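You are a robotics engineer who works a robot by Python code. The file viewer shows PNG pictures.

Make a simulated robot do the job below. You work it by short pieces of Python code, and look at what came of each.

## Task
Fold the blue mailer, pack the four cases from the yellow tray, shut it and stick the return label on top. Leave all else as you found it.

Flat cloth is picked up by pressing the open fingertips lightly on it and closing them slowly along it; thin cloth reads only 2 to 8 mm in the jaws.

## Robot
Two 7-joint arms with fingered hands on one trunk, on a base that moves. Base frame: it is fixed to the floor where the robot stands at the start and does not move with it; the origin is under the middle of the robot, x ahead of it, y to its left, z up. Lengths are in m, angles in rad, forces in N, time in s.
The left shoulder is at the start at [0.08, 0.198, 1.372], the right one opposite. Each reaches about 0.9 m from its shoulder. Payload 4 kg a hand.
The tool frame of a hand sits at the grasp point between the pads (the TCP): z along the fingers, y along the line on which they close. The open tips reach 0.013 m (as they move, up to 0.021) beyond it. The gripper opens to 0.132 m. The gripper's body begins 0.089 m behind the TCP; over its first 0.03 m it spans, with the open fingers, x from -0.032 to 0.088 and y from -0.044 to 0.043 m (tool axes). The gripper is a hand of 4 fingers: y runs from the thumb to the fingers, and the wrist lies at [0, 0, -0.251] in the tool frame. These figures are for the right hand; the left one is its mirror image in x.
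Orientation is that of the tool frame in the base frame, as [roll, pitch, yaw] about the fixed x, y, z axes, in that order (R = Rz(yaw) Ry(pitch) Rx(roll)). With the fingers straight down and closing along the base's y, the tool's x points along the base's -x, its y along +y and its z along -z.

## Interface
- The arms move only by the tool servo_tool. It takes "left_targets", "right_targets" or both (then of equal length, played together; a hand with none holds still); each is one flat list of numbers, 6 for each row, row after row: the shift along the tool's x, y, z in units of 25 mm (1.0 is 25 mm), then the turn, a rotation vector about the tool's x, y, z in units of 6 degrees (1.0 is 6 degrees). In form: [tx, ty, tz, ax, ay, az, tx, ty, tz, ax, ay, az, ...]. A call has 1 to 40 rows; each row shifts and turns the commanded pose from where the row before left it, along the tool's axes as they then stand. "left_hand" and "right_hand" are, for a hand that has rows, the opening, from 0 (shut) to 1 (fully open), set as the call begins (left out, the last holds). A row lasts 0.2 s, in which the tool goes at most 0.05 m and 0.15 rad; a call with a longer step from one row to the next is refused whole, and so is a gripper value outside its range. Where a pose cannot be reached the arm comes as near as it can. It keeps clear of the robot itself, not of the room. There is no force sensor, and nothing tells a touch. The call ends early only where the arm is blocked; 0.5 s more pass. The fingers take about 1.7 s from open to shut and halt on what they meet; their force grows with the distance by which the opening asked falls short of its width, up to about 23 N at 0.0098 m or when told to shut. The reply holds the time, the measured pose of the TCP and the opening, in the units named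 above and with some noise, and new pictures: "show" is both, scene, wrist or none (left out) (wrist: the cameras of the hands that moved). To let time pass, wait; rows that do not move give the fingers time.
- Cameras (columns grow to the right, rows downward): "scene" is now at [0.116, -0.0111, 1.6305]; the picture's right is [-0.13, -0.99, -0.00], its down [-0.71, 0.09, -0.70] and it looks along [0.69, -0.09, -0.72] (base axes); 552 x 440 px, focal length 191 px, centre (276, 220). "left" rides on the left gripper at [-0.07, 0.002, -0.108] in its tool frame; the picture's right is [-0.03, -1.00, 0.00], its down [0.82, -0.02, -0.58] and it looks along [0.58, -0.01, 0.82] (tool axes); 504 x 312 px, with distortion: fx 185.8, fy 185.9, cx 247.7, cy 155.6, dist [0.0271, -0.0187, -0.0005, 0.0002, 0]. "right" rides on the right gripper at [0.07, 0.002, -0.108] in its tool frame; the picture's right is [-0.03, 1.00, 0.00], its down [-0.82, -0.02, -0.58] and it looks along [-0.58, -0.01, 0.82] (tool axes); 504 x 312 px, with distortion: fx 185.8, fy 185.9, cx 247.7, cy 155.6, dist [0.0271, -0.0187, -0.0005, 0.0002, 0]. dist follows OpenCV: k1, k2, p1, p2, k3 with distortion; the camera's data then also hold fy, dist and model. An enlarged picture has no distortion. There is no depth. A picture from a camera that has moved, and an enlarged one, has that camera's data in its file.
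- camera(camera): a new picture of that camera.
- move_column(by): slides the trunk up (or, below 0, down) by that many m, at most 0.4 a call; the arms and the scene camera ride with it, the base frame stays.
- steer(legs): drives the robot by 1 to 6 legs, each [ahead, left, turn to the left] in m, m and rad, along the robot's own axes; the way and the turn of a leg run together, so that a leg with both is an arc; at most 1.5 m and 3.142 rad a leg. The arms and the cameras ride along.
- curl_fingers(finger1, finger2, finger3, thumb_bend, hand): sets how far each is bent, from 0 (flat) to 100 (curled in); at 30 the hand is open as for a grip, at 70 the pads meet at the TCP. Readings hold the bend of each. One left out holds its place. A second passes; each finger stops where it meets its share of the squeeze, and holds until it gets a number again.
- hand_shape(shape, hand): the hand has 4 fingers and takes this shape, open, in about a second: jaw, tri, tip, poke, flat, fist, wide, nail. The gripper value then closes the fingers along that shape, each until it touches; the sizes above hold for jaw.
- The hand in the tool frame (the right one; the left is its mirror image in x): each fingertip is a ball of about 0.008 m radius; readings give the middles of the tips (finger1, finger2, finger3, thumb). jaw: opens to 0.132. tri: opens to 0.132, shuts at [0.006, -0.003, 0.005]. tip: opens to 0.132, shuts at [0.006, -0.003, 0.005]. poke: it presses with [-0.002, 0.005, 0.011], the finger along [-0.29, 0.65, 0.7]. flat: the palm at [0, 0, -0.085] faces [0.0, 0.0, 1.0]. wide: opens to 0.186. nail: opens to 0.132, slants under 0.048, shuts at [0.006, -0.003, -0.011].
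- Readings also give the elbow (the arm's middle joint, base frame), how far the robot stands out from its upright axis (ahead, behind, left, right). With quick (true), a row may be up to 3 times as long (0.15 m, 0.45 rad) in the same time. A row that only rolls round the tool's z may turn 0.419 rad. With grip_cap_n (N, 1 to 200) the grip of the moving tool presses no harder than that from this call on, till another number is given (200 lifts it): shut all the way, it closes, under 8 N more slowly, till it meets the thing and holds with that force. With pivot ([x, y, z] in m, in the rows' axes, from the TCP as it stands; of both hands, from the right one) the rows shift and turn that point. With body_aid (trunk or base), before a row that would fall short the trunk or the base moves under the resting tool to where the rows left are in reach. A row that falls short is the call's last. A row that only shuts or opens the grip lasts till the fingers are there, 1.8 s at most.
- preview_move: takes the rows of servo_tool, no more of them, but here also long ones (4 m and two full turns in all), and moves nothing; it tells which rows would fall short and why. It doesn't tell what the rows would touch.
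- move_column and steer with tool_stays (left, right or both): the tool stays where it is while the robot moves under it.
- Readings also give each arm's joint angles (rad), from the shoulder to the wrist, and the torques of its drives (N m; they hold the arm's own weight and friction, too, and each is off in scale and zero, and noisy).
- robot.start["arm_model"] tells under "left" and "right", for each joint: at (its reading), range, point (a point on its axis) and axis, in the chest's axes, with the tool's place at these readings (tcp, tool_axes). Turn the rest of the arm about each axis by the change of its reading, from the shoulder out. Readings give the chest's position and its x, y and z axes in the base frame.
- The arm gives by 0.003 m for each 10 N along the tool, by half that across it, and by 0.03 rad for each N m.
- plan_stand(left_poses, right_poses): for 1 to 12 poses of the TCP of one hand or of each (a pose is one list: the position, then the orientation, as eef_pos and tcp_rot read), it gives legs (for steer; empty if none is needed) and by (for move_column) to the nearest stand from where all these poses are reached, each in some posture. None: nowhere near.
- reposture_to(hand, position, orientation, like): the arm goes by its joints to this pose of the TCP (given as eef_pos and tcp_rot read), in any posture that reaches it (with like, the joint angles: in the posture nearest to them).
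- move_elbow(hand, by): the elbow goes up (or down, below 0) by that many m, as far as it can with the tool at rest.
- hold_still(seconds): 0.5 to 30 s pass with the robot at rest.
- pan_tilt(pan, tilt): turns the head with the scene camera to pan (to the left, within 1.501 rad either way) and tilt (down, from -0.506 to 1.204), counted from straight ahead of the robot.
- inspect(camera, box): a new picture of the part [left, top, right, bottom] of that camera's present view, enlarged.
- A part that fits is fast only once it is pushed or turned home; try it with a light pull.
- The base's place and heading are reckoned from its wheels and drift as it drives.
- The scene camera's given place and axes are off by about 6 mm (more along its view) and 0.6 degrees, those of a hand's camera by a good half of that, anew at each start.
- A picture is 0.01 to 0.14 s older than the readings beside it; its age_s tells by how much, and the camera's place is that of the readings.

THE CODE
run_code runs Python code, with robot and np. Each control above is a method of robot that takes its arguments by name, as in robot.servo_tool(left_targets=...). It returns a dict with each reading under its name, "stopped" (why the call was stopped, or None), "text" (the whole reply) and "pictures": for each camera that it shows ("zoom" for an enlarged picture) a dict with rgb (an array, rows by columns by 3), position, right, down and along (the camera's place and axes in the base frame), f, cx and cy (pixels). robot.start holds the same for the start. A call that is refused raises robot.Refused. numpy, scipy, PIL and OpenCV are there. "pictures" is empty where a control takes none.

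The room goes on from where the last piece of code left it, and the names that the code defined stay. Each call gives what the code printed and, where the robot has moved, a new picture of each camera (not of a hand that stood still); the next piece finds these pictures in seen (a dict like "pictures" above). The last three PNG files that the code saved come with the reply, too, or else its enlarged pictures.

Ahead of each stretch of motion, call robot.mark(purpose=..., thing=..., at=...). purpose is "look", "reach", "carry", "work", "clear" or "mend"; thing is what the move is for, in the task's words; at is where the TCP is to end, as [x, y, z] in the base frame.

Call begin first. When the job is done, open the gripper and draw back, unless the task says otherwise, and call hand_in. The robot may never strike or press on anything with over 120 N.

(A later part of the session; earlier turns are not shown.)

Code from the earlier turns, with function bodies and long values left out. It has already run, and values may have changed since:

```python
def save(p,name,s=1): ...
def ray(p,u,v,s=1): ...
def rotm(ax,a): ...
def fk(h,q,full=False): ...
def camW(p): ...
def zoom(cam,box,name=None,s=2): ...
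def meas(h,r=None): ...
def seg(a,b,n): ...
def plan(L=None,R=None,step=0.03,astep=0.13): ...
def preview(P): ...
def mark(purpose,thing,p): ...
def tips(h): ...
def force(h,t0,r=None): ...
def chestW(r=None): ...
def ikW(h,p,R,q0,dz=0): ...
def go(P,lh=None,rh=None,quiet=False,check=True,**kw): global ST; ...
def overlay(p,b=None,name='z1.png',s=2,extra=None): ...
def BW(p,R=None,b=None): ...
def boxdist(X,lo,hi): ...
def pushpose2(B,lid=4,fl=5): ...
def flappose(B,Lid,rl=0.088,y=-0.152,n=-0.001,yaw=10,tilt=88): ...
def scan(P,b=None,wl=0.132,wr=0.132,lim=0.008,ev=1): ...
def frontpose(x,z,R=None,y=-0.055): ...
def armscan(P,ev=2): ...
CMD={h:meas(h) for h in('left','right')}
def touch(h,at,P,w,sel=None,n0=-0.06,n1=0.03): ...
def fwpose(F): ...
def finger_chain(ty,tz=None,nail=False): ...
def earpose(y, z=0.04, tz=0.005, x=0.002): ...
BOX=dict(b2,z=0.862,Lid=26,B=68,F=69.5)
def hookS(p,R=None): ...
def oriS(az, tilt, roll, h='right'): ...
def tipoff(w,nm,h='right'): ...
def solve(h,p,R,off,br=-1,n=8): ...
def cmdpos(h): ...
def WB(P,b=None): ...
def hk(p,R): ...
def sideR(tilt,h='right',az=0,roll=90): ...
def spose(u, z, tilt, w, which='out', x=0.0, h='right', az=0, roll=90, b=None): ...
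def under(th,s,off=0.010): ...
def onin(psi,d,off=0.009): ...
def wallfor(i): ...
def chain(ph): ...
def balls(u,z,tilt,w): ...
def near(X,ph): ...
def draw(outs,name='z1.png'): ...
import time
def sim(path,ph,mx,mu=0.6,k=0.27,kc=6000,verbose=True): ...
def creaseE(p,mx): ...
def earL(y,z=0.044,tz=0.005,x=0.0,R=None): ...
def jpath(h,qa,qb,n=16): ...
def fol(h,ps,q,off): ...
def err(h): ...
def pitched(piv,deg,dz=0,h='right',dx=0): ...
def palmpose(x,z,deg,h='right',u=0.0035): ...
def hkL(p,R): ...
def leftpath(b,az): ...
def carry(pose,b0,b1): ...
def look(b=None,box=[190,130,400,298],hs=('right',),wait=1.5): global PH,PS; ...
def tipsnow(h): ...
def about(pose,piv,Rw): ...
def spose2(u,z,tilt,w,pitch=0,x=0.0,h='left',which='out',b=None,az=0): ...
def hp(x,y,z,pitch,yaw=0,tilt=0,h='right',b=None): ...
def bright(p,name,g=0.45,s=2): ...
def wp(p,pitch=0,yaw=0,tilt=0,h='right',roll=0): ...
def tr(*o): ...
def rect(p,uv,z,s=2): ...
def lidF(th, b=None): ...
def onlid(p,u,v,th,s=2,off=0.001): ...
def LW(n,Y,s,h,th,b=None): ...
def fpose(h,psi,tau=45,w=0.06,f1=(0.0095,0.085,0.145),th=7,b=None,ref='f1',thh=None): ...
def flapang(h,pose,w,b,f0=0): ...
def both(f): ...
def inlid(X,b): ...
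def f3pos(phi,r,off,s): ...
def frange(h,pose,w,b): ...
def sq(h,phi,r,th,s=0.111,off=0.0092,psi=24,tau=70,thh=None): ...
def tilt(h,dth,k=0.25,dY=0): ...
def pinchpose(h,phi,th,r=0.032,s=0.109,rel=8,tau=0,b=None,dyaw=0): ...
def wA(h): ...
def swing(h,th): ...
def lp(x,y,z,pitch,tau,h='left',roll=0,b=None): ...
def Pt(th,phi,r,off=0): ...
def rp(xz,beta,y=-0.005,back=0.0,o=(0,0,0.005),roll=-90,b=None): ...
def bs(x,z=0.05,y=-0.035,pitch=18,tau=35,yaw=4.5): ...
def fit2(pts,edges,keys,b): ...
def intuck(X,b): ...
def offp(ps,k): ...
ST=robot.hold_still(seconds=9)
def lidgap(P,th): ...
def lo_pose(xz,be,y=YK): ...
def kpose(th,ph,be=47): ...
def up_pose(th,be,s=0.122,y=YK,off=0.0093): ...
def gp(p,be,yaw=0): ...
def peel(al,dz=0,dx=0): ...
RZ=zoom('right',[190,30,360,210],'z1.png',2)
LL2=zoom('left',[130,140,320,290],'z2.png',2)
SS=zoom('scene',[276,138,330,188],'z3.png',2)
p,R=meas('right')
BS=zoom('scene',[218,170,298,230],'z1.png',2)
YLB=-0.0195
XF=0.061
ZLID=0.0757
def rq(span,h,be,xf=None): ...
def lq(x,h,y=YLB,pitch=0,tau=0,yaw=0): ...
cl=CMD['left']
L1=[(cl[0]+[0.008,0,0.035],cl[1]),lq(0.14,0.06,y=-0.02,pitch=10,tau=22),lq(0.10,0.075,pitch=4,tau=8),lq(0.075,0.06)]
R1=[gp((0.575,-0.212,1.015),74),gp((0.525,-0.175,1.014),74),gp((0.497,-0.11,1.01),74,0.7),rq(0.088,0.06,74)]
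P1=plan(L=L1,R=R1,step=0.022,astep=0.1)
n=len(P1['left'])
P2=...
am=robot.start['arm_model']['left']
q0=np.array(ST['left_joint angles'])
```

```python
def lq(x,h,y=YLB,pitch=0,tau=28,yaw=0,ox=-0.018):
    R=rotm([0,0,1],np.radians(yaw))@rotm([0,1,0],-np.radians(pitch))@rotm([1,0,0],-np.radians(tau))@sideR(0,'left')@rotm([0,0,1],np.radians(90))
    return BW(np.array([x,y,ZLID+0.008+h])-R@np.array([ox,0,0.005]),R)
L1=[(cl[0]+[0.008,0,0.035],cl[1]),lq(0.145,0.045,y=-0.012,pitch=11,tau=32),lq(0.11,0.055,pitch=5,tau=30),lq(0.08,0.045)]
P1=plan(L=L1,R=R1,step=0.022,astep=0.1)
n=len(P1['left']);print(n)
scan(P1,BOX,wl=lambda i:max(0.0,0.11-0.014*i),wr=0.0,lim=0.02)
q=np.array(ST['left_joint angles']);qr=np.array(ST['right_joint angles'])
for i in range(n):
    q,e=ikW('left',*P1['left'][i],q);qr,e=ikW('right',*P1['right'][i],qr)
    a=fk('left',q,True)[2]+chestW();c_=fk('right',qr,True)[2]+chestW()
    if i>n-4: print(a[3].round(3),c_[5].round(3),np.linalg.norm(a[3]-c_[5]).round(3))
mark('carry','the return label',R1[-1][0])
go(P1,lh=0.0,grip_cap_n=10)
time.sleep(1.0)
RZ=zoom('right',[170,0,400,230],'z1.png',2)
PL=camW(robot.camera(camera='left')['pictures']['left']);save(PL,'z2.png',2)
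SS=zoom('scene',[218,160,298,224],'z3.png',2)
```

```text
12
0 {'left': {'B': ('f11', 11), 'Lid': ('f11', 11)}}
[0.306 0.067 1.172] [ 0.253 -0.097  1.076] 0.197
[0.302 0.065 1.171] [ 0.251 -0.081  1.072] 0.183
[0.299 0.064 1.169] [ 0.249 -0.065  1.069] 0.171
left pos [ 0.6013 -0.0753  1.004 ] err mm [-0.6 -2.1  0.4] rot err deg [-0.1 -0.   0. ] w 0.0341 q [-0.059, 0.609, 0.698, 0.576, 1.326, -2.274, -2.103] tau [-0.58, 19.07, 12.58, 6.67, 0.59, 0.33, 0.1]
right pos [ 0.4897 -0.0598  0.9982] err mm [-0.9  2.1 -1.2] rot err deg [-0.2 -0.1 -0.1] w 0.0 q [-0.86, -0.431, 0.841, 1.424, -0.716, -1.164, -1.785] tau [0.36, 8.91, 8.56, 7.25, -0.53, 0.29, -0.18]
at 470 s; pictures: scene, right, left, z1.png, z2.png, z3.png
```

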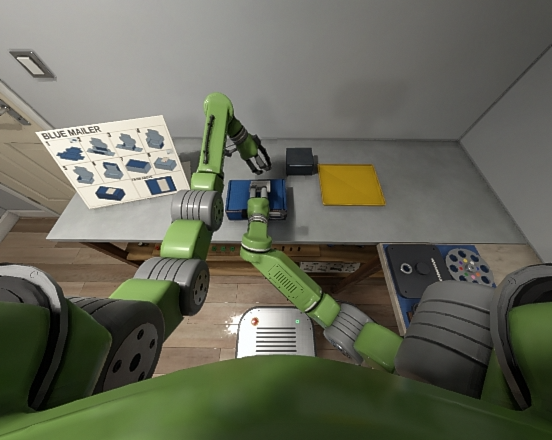

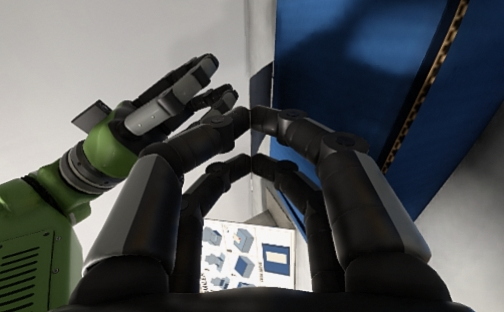

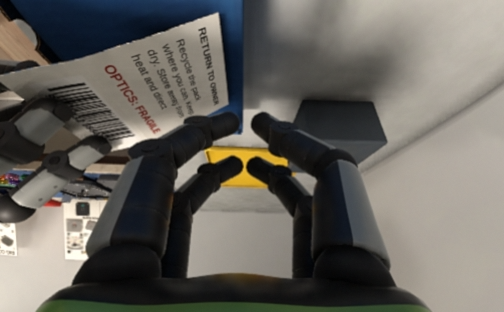

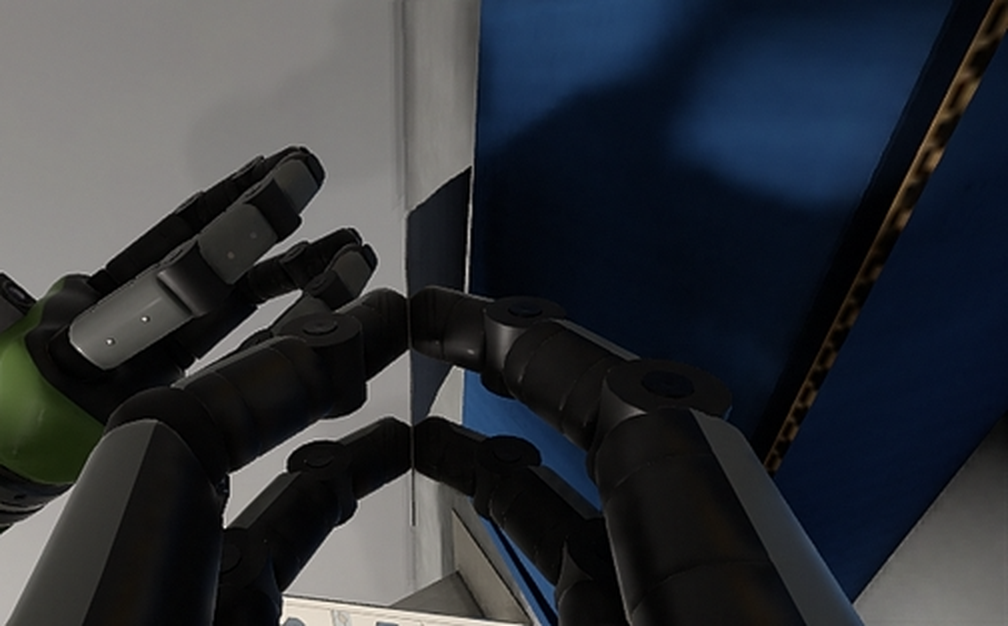

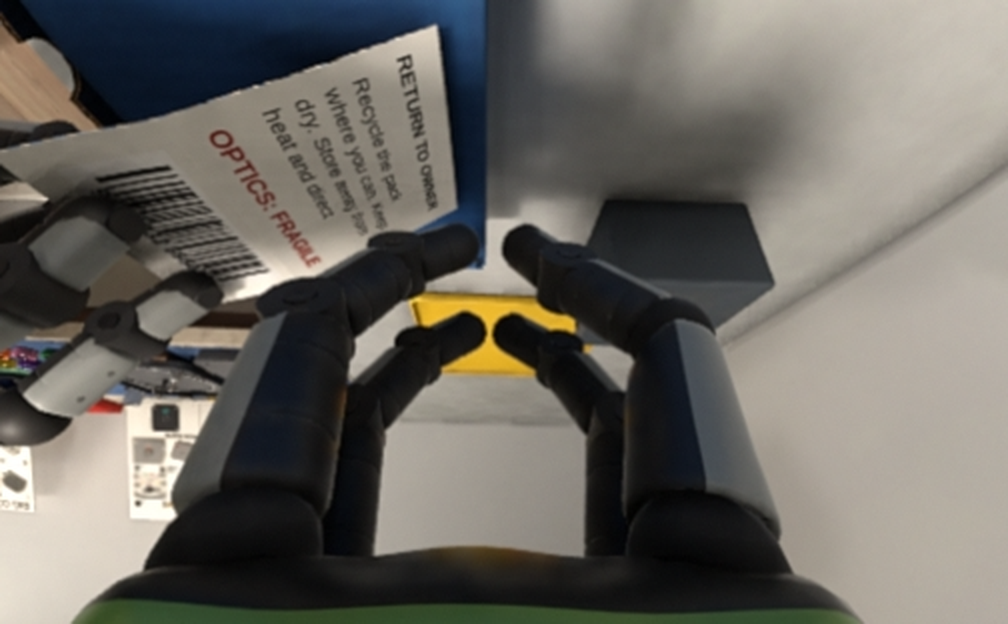

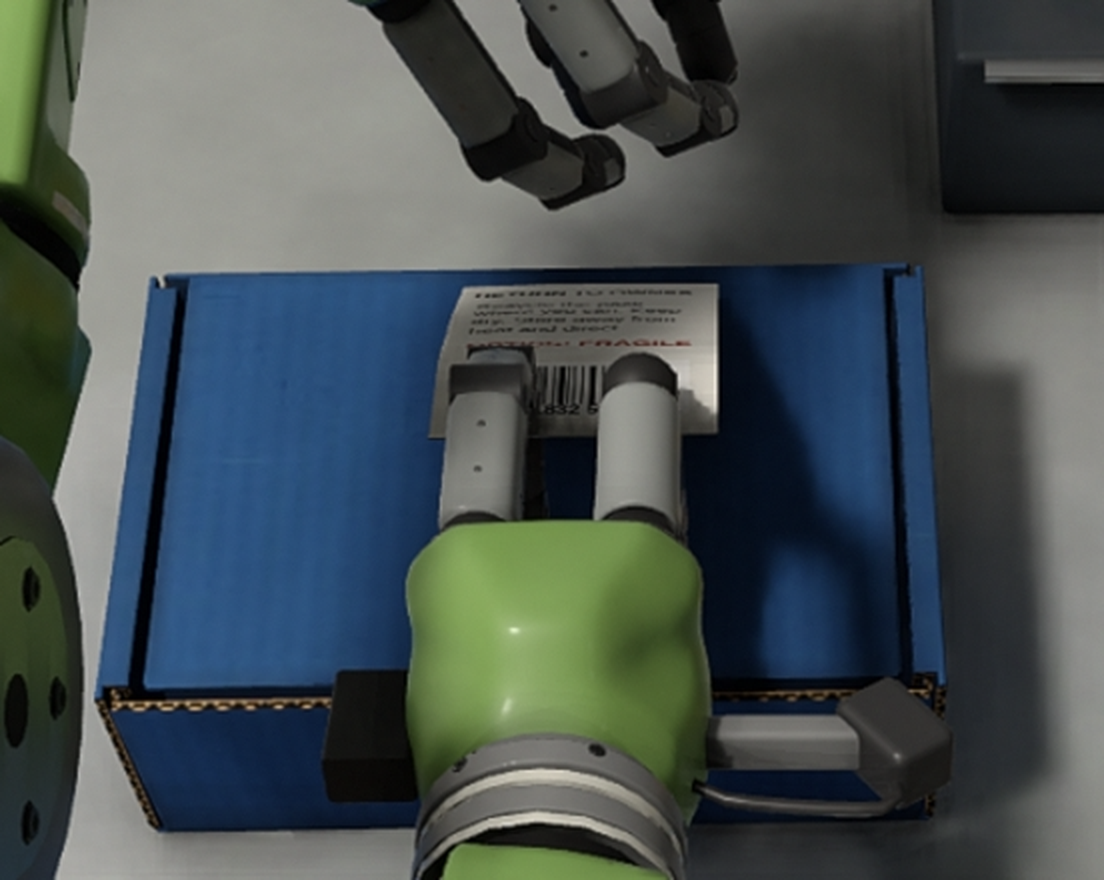

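```python
for a,c_ in[((438,25),(463,287)),((457,208),(718,283)),((484,266),(921,266))]:
    X,e=tr((PL,*a,2),(SS,*c_,2));print(WB(X).round(4),e)
print(WB(tr((RZ,471,167,2),(SS,718,283,2))[0]).round(4),WB(tr((RZ,471,167,2),(PL,457,208,2))[0]).round(4))
for uv in[(486,5),(486,160)]:
    o,d=ray(PL,*uv,2);print(WB(o+d*(0.9372-o[2])/d[2]).round(4))
for uv in[(465,271),(718,267),(465,686),(718,680)]:
    o,d=ray(SS,*uv,2);print(WB(o+d*((0.9372 if uv[1]<400 else 0.9345)-o[2])/d[2]).round(4))
print(WB(tips('right')).round(4))
```

```text
[0.0616 0.0209 0.085 ] 0.3
[ 0.0619 -0.0551  0.0835] 0.7
[ 0.0743 -0.1169  0.0748] 1.5
[ 0.0657 -0.0558  0.0804] [ 0.0614 -0.0567  0.0819]
[0.0749 0.0213 0.0752]
[ 0.0748 -0.0338  0.0752]
[0.0763 0.0223 0.0752]
[ 0.0764 -0.0553  0.0752]
[-0.0731  0.016   0.0725]
[-0.0725 -0.0547  0.0725]
[[-0.0305 -0.0365  0.1291]
 [-0.0297 -0.0001  0.1296]
 [-0.0256 -0.0004  0.1403]
 [-0.0267 -0.0356  0.1405]]
at 470 s; pictures: none, as the robot has not moved
```

```python
XF=0.0595
R2=[rq(0.088,0.051,74),rq(0.091,0.046,70),rq(0.094,0.040,66)]
L2=[lq(0.066,0.04),lq(0.054,0.03),lq(0.046,0.018)]
P2=plan(L=L2,R=R2,step=0.007,astep=0.04)
scan(P2,BOX,wl=0,wr=0.0,lim=0.015)
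mark('carry','the return label',R2[-1][0])
go(P2)
time.sleep(1.0)
RZ=zoom('right',[170,0,400,230],'z1.png',2)
PL=camW(robot.camera(camera='left')['pictures']['left']);save(PL,'z2.png',2)
SS=zoom('scene',[218,160,298,224],'z3.png',2)
print(WB(tips('right')).round(4),WB(tips('left')).round(4))
```

```text
7 {'right': {'F': ('f21', 14)}}
8 {'right': {'F': ('f11', 14)}}
left pos [ 0.568  -0.0738  0.9769] err mm [ 0.1 -0.1  0.3] rot err deg [-0.1  0.  -0.1] w 0.0 q [-0.063, 0.407, 0.81, 0.682, 1.344, -2.297, -2.077] tau [-0.57, 17.5, 12.56, 6.52, 0.51, 0.44, 0.13]
right pos [ 0.4828 -0.0631  0.9795] err mm [-0.6 -1.1 -0.5] rot err deg [-0.1 -0.   0.1] w 0.0 q [-0.841, -0.454, 0.904, 1.415, -0.518, -1.262, -1.868] tau [-0.12, 10.51, 8.66, 7.01, -0.46, 0.23, -0.18]
[[-0.0384 -0.0397  0.1102]
 [-0.0376 -0.0033  0.1107]
 [-0.0325 -0.0034  0.1193]
 [-0.033  -0.0389  0.1202]] [[ 0.0409 -0.0198  0.1021]
 [ 0.0413 -0.0507  0.1188]
 [ 0.0529 -0.0513  0.1194]
 [ 0.0531 -0.0196  0.1028]]
at 472 s; pictures: scene, right, left, z1.png, z2.png, z3.png
```

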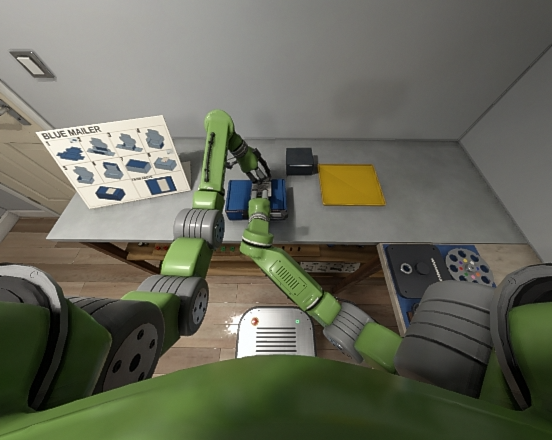

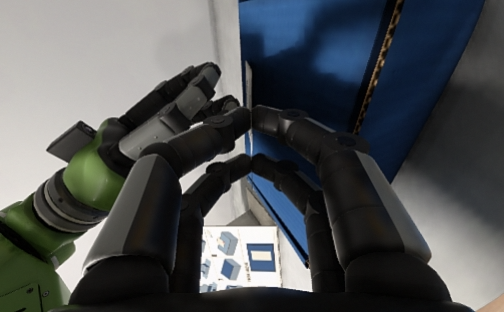

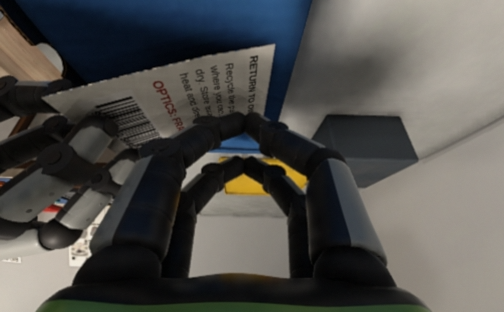

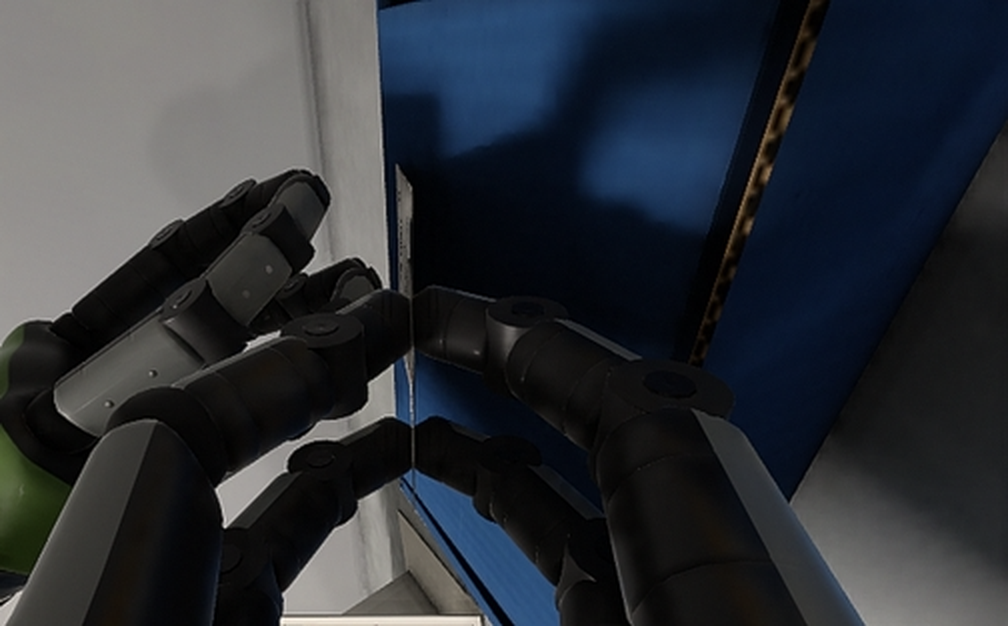

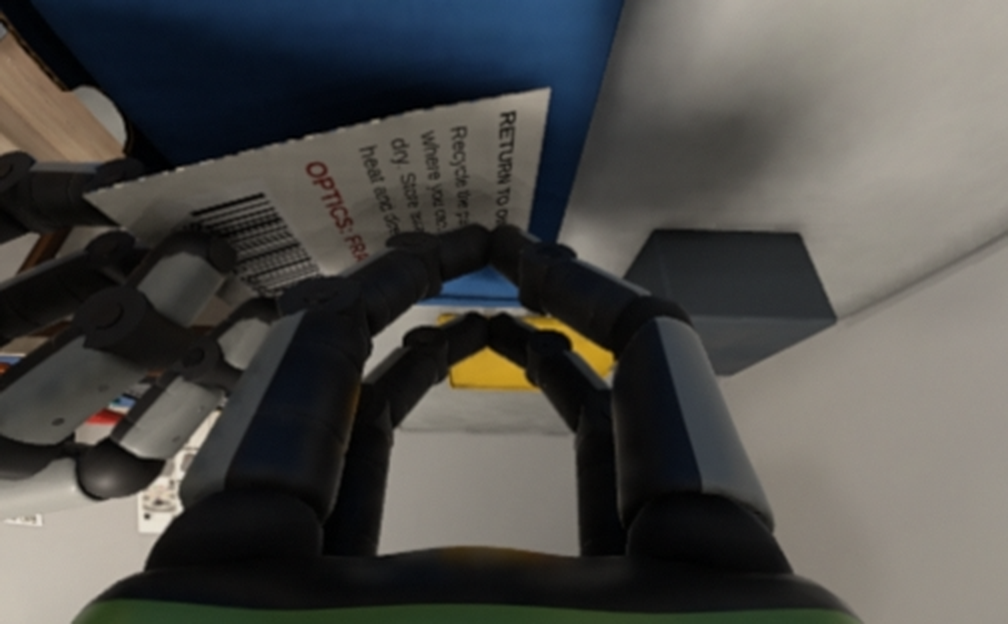

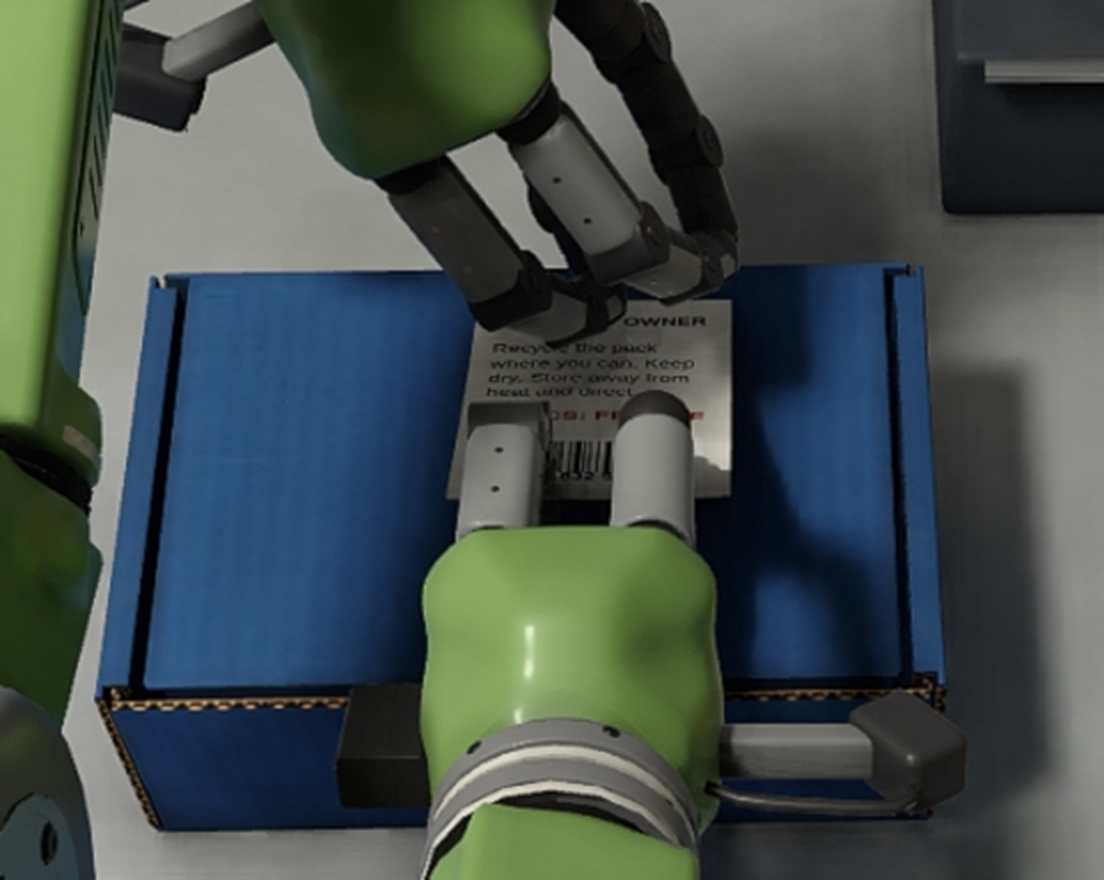

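```python
tl0=np.array(ST['left_joint torques'])
R3=[rq(0.0935,0.039,66),rq(0.0897,0.035,65),rq(0.0897,0.035,65)]
L3=[lq(0.044,0.007),lq(0.044,0.0),lq(0.044,-0.003)]
P3=plan(L=L3,R=R3,step=[0.006,0.003,0.002],astep=0.04)
scan(P3,BOX,wl=0,wr=0.0,lim=0.012)
mark('work','press the return label onto the lid',L3[-1][0])
go(P3)
time.sleep(0.6)
RZ=zoom('right',[170,0,400,230],'z1.png',2)
PL=camW(robot.camera(camera='left')['pictures']['left']);save(PL,'z2.png',2)
SS=zoom('scene',[218,160,298,224],'z3.png',2)
print(WB(tips('right')).round(4),WB(tips('left')).round(4),force('left',tl0).round(1))
```

```text
1 {'left': {'Lid': ('thtip', 8)}}
2 {'left': {'Lid': ('thtip', 6)}, 'right': {'F': ('f11', 11)}}
3 {'left': {'Lid': ('thtip', 4)}, 'right': {'F': ('f11', 10)}}
4 {'left': {'Lid': ('thtip', 1)}, 'right': {'F': ('f11', 9)}}
5 {'left': {'B': ('th2', 11), 'Lid': ('thtip', 0), 'hand': ('f10', 12)}, 'right': {'F': ('f11', 9), 'hand': ('f3tip', 12)}}
6 {'left': {'B': ('th2', 10), 'Lid': ('thtip', -2), 'hand': ('f10', 11)}, 'right': {'F': ('f11', 9), 'hand': ('f3tip', 11)}}
left pos [ 0.5664 -0.0746  0.9606] err mm [ 0.5 -0.9  5. ] rot err deg [-0.2 -0.3  0.1] w 0.0 q [-0.063, 0.398, 0.77, 0.702, 1.309, -2.248, -2.124] tau [-0.25, 12.56, 8.11, 3.81, -0.55, -0.16, 0.04]
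right pos [ 0.4881 -0.062   0.9758] err mm [ 0.4 -0.1  0.7] rot err deg [-0.1 -0.4  0. ] w 0.0 q [-0.824, -0.429, 0.901, 1.389, -0.501, -1.253, -1.881] tau [0.13, 9.63, 7.95, 6.36, -0.49, 0.24, -0.12]
[[-0.0332 -0.0387  0.1065]
 [-0.0323 -0.0023  0.107 ]
 [-0.0282 -0.0022  0.1167]
 [-0.0277 -0.0379  0.1165]] [[ 0.0392 -0.0205  0.0857]
 [ 0.0397 -0.0514  0.1025]
 [ 0.0513 -0.052   0.1031]
 [ 0.0502 -0.0198  0.0867]] [-1.5  0.4  9.7]
at 474 s; pictures: scene, right, left, z1.png, z2.png, z3.png
```

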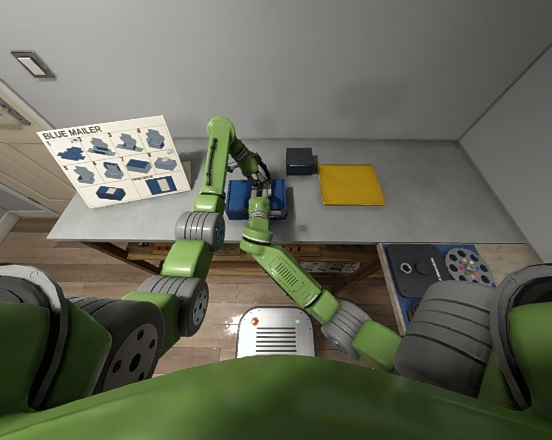

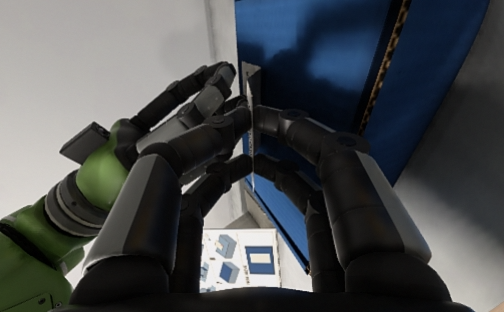

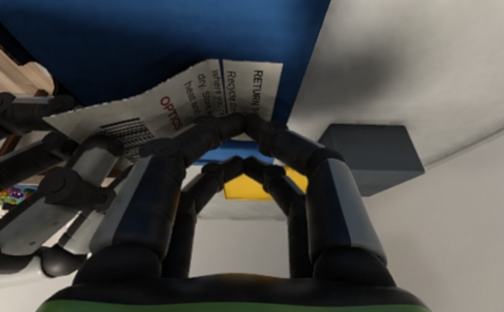

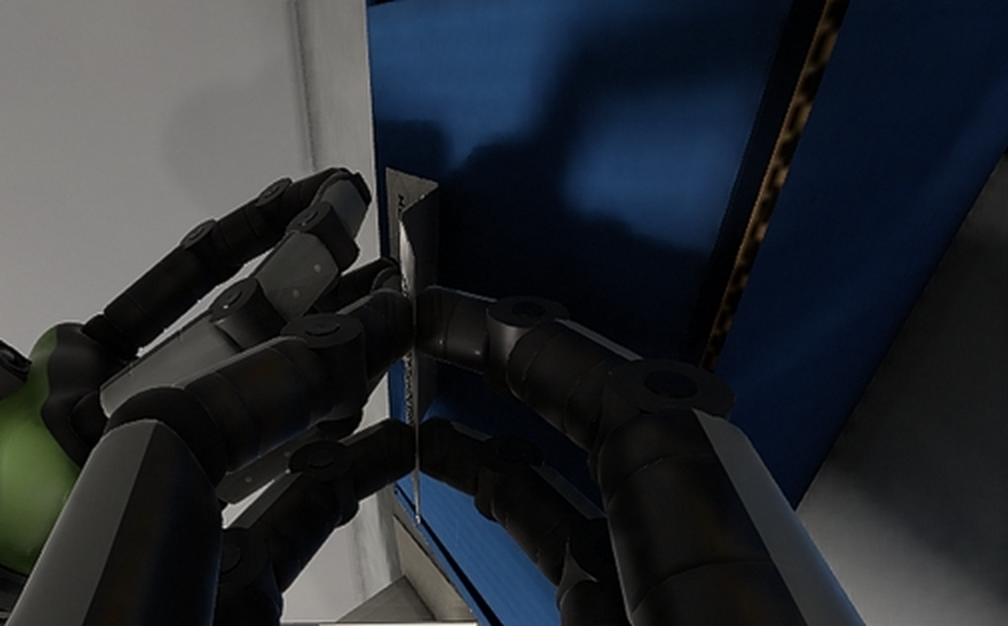

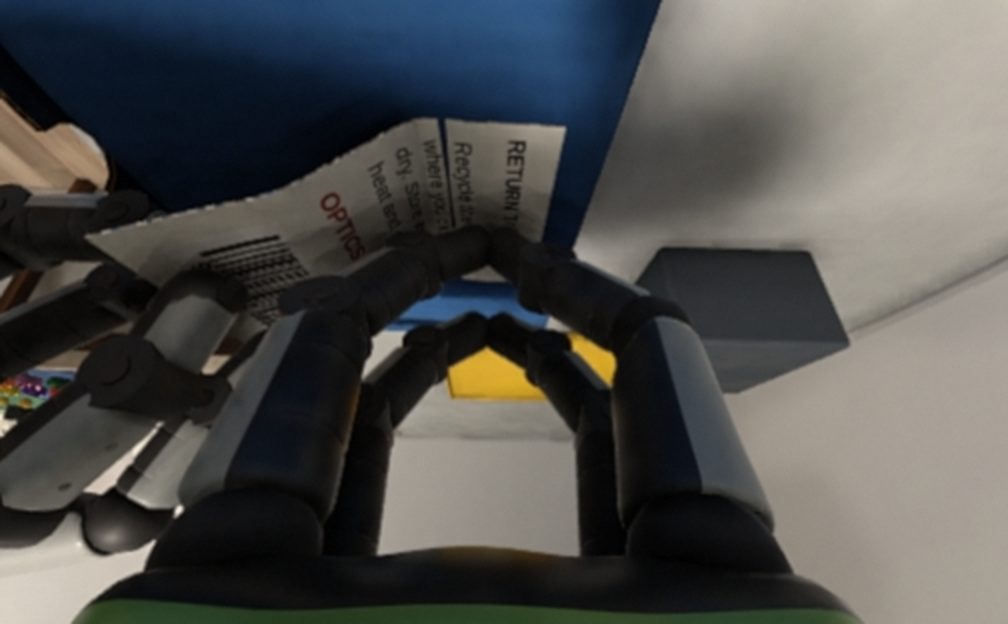

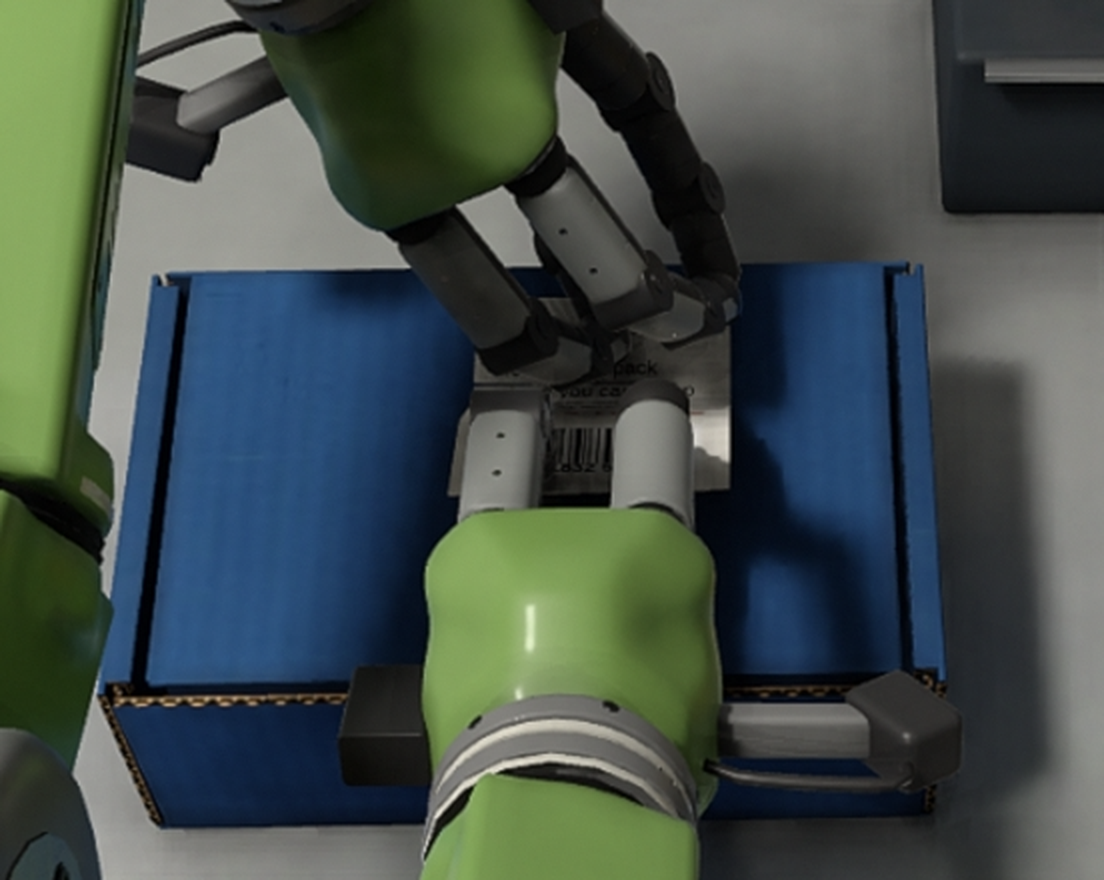

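```python
c=CMD['right'];zb=-c[1][:,2]
R4=[(c[0]+[0,0,0.001],c[1])]*3+[(c[0]+zb*d+[0,0,0.001],c[1]) for d in(0.003,0.008,0.014,0.022,0.034,0.05,0.07)]
scan({'right':R4},BOX,wl=0,wr=0.012,lim=0.008)
mark('clear','the return label',R4[-1][0])
go({'right':R4},rh=0.012/0.186)
time.sleep(1.0)
RZ=zoom('right',[170,20,400,200],'z1.png',2)
PL=camW(robot.camera(camera='left')['pictures']['left']);save(PL,'z2.png',2)
SS=zoom('scene',[218,160,298,224],'z3.png',2)
```

```text
0 {'right': {'F': ('f21', 7)}}
1 {'right': {'F': ('f21', 7)}}
2 {'right': {'F': ('f21', 7)}}
3 {'right': {'F': ('f21', 7)}}
right pos [ 0.426  -0.0635  1.0049] err mm [ 1.8 -0.8 -0.7] rot err deg [ 0.  -0.3  0.1] w 0.0118 q [-0.977, -0.592, 0.976, 1.557, -0.49, -1.456, -1.778] tau [-0.19, 7.63, 8.1, 6.46, -0.48, 0.28, -0.19]
at 478 s; pictures: scene, right, z1.png, z2.png, z3.png
```

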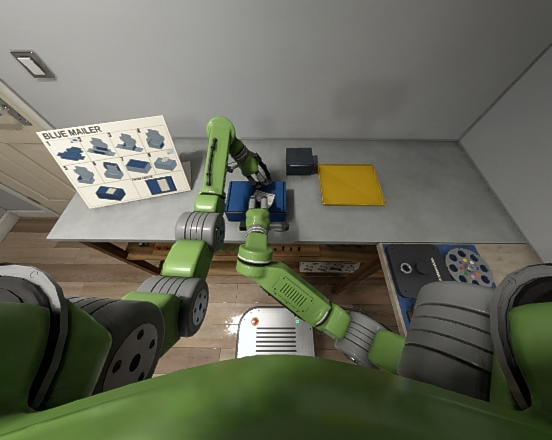

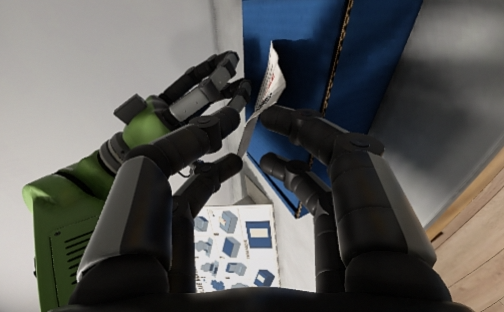

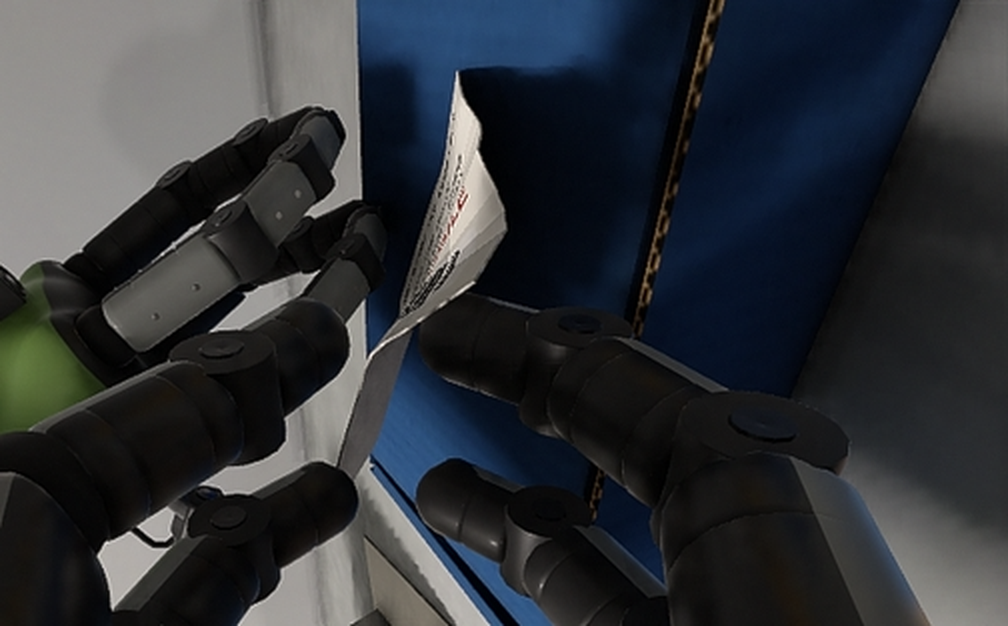

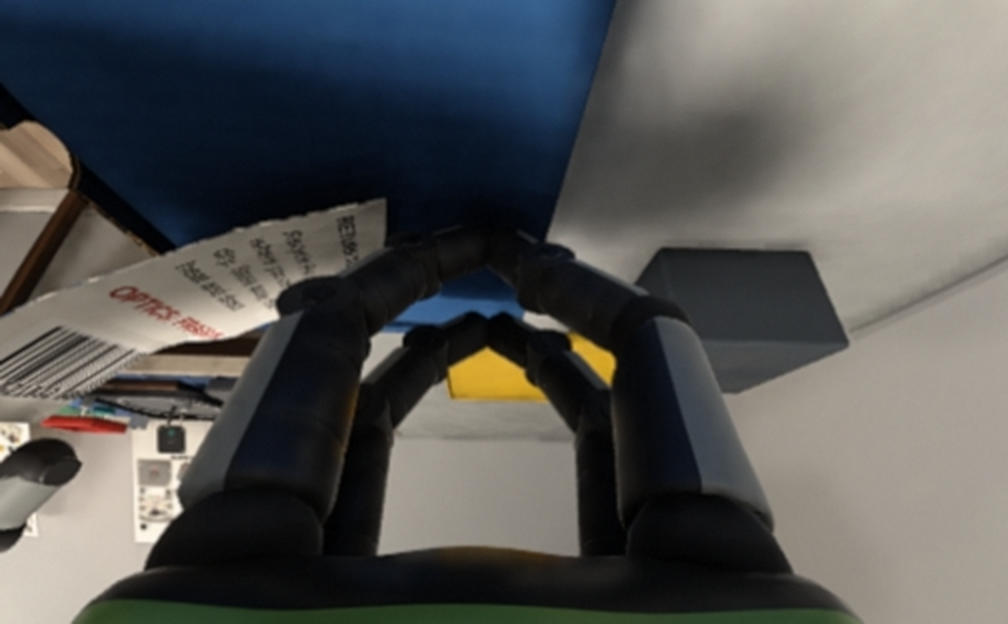

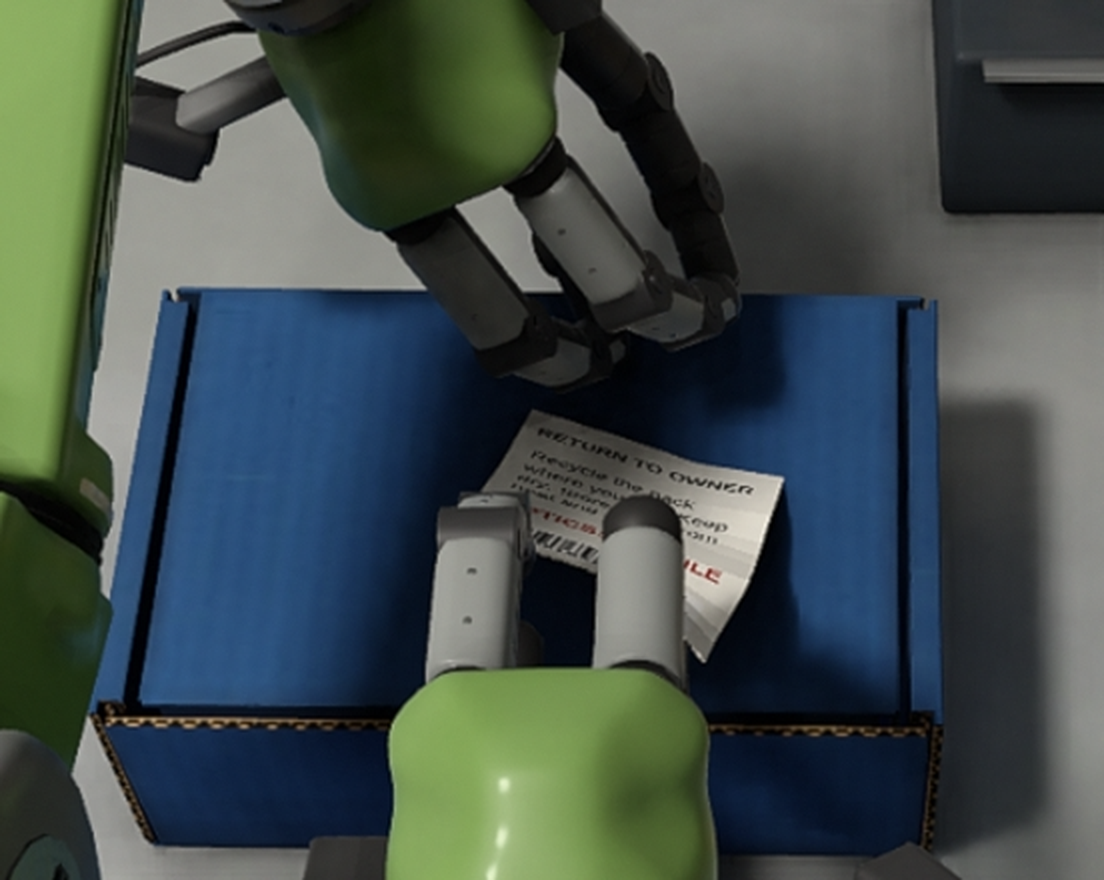

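```python
print(ST['text'][:1500])
A1=zoom('right',[215,70,305,180],'z1.png',2); save(dict(A1,rgb=np.clip(A1['rgb']*1.7,0,255).astype(np.uint8)),'z1.png',2)
A2=zoom('left',[0,80,220,260],'z2.png',2); save(dict(A2,rgb=np.clip(A2['rgb']*1.5,0,255).astype(np.uint8)),'z2.png',2)
A3=zoom('scene',[244,184,280,213],'z3.png',2)
print(WB(tips('right')).round(4),WB(tips('left')).round(4),force('left',tl0).round(1))
```

```text
time: 477.7
left_eef_pos: [0.8654, -0.1296, 0.9596]
left_tcp_rot: [-3.136, -0.487, -1.404]
left_grip_width: 0.0
left_shape: wide
left_bend: [71.0, 71.0, 71.0, 71.0]
left_fingertips: [[-0.0179, 0.0053, 0.005], [0.0173, 0.0048, 0.0048], [0.0181, -0.0068, 0.0046], [-0.018, -0.0044, 0.0039]]
left_joint angles: [-0.063, 0.398, 0.77, 0.703, 1.307, -2.248, -2.124]
left_joint torques: [-0.72, 11.76, 8.65, 4.19, -0.21, -0.26, 0.16]
left_elbow: [0.5442, -0.0398, 1.1259]
right_eef_pos: [0.7251, -0.1408, 1.0049]
right_tcp_rot: [-2.002, 0.0, -1.399]
right_grip_width: 0.0118
right_shape: wide
right_bend: [68.0, 66.0, 66.0, 66.0]
right_fingertips: [[0.0176, 0.0115, 0.004], [-0.0179, 0.014, 0.0046], [-0.0179, -0.0145, 0.0065], [0.018, -0.0134, 0.0057]]
right_joint angles: [-0.977, -0.592, 0.976, 1.557, -0.49, -1.456, -1.778]
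right_joint torques: [-0.19, 7.63, 8.1, 6.46, -0.48, 0.28, -0.19]
right_elbow: [0.3692, -0.4473, 1.0299]
right joints allow a turn about the tool's z of: [4.712, -1.222]
trunk travel left (down, up): [-0.724, 0.116]
robot x, y, heading: [0.2637, -0.2664, 0.154]
stands out: [0.676, 0.275, 0.275, 0.361]
chest position: [0.262, -0.2679, 1.3135]
chest axes: [[0.9885, 0.1511, -0.0008], [-0.1511, 0.9885, -0.0001], [0.0008, 0.0002, 1.0]]
head pan, tilt: [-0.002, 1.051]
[[-0.0969 -0.0387  0.1308]
 [-0.0975 -0.0032  0.1283]
 [-0.0838 -0.0032  0.1534]
 [-0.0849 -0.0391  0.1527]] [[ 0.0392 -0.0202  0.0848]
 [ 0.0396 -0.0512  0.1014]
 [ 0.0512 -0.0519  0.102 ]
 [ 0.0489 -0.0196  0.0858]] [0.9 0.8 8.5]
at 478 s; pictures: z1.png, z2.png, z3.png
```

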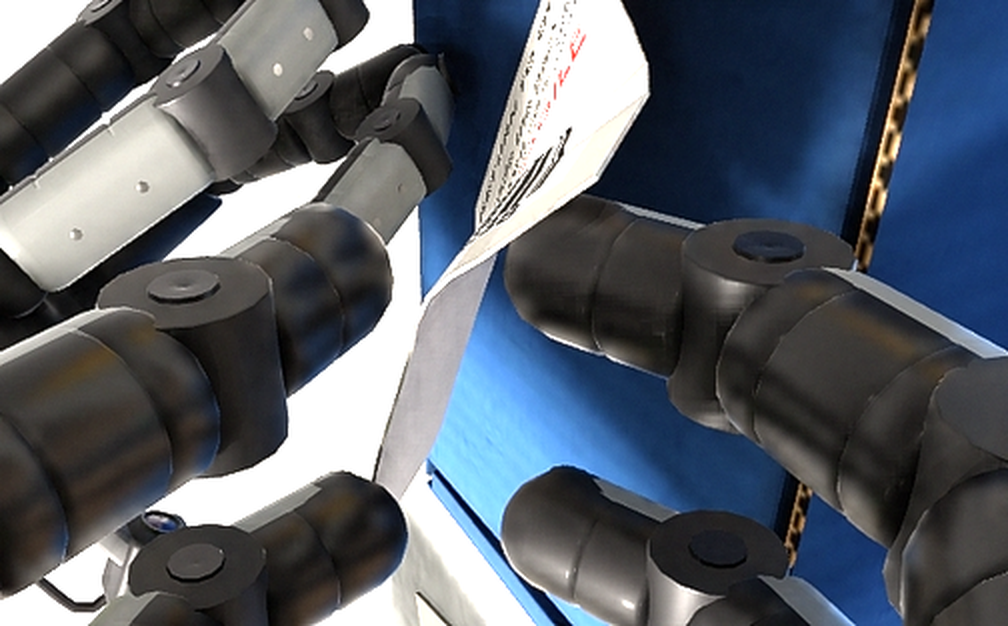

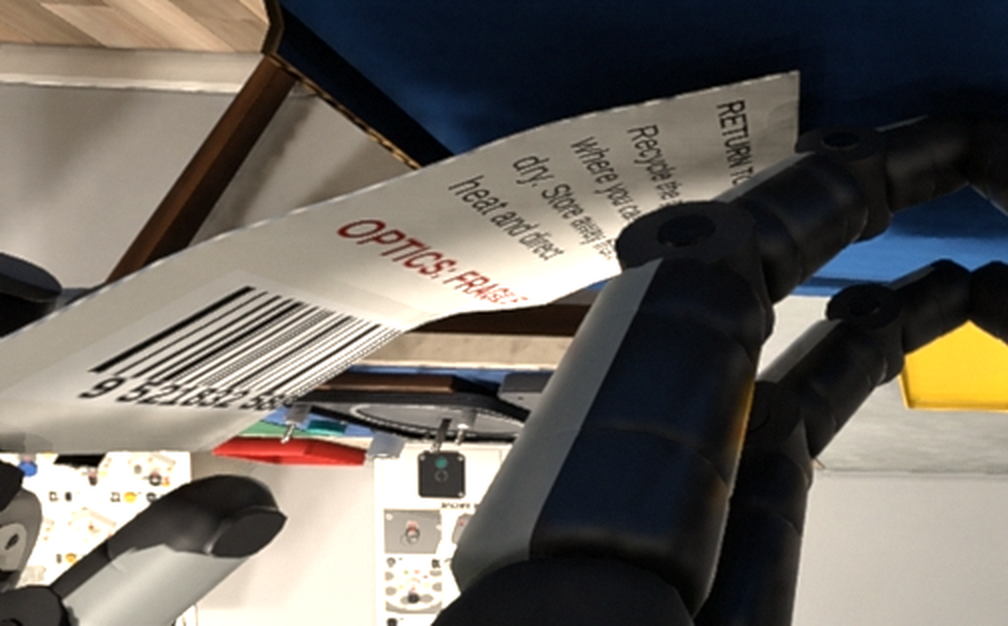

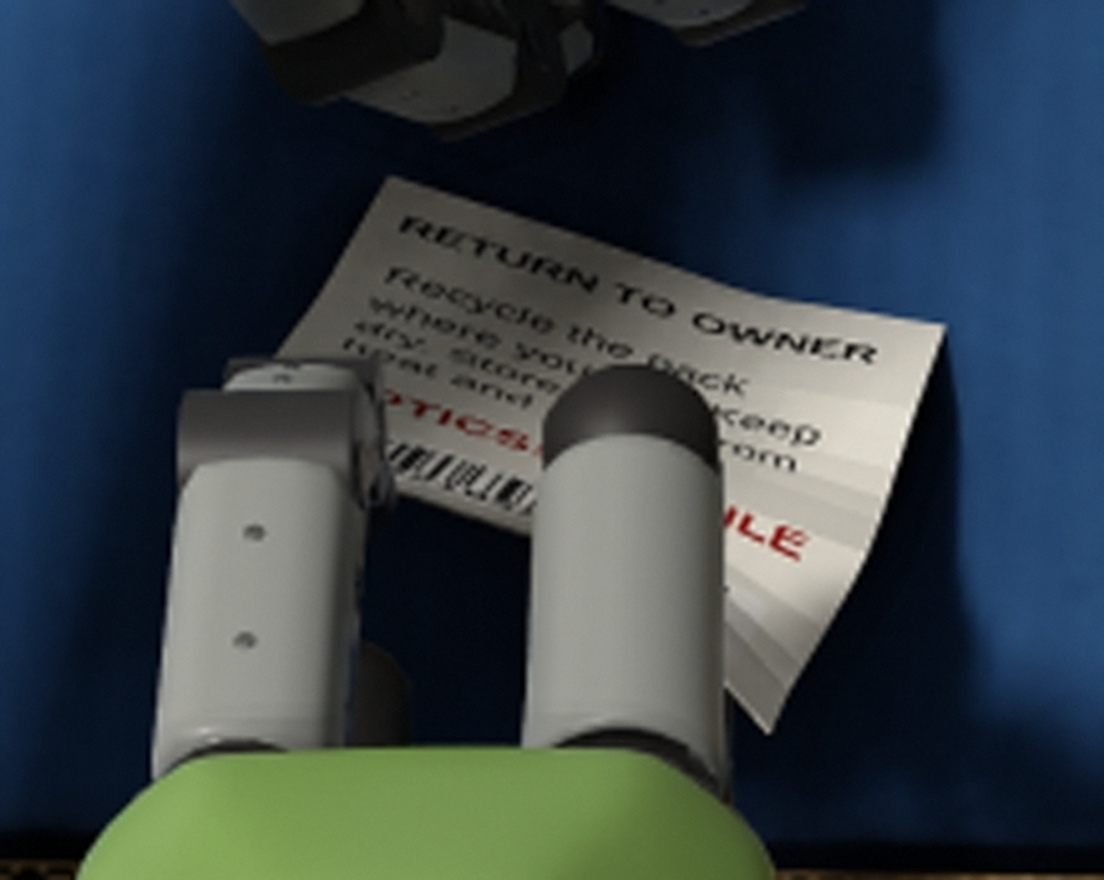

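```python
S3=A3
def show(n,*o):
    X,e=tr(*o);p,R=meas('right');print(n,'B',WB(X).round(4),'tool',((X-p)@R).round(4),e);return X
FLc=show('FL',(S3,390,177,2),(A2,798,72,2))
FRc=show('FR',(S3,945,325,2),(RZ,458,70,2))
NRc=show('NR',(S3,770,733,2),(A1,600,180,2))
NRc2=show('NR?',(S3,770,733,2),(A1,650,92,2))
show('FL in R?',(S3,390,177,2),(A1,474,235,2))
for uv in[(372,480),(420,305),(460,265),(600,180),(650,92)]:
    o,d=ray(A1,*uv,2);p,R=meas('right');print(uv,[(((o+d/np.linalg.norm(d)*k)-p)@R).round(3).tolist() for k in(0.11,0.13,0.15,0.17)])
B1=zoom('right',[236,108,276,148],'z1.png',2); save(dict(B1,rgb=np.clip(B1['rgb']*2.0,0,255).astype(np.uint8)),'z1.png',2)
B2=zoom('right',[255,30,305,110],'z2.png',2); save(dict(B2,rgb=np.clip(B2['rgb']*2.2,0,255).astype(np.uint8)),'z2.png',2)
B3=zoom('left',[130,70,240,150],'z3.png',2); save(dict(B3,rgb=np.clip(B3['rgb']*2.2,0,255).astype(np.uint8)),'z3.png',2)
```

```text
FL B [ 0.0125 -0.0014  0.0854] tool [-0.0195  0.007   0.1224] 0.4
FR B [-0.003  -0.0755  0.0727] tool [0.0546 0.0251 0.1135] 0.7
NR B [-0.1036 -0.053   0.1273] tool [ 0.0319  0.0175 -0.0006] 0.1
NR? B [-0.0918 -0.0547  0.112 ] tool [0.0336 0.0264 0.0165] 2.5
FL in R? B [ 0.0102 -0.0003  0.0868] tool [-0.0205  0.0067  0.1197] 2.0
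(372, 480) [[0.007, -0.007, -0.019], [-0.004, -0.008, -0.003], [-0.016, -0.01, 0.014], [-0.027, -0.011, 0.03]]
(420, 305) [[0.022, -0.001, -0.01], [0.014, -0.002, 0.008], [0.005, -0.002, 0.026], [-0.003, -0.003, 0.044]]
(460, 265) [[0.026, 0.003, -0.008], [0.018, 0.003, 0.01], [0.01, 0.003, 0.029], [0.002, 0.003, 0.047]]
(600, 180) [[0.034, 0.017, -0.006], [0.027, 0.019, 0.012], [0.021, 0.022, 0.031], [0.014, 0.025, 0.05]]
(650, 92) [[0.042, 0.021, -0.005], [0.036, 0.025, 0.014], [0.031, 0.028, 0.033], [0.026, 0.032, 0.052]]
at 478 s; pictures: z1.png, z2.png, z3.png
```

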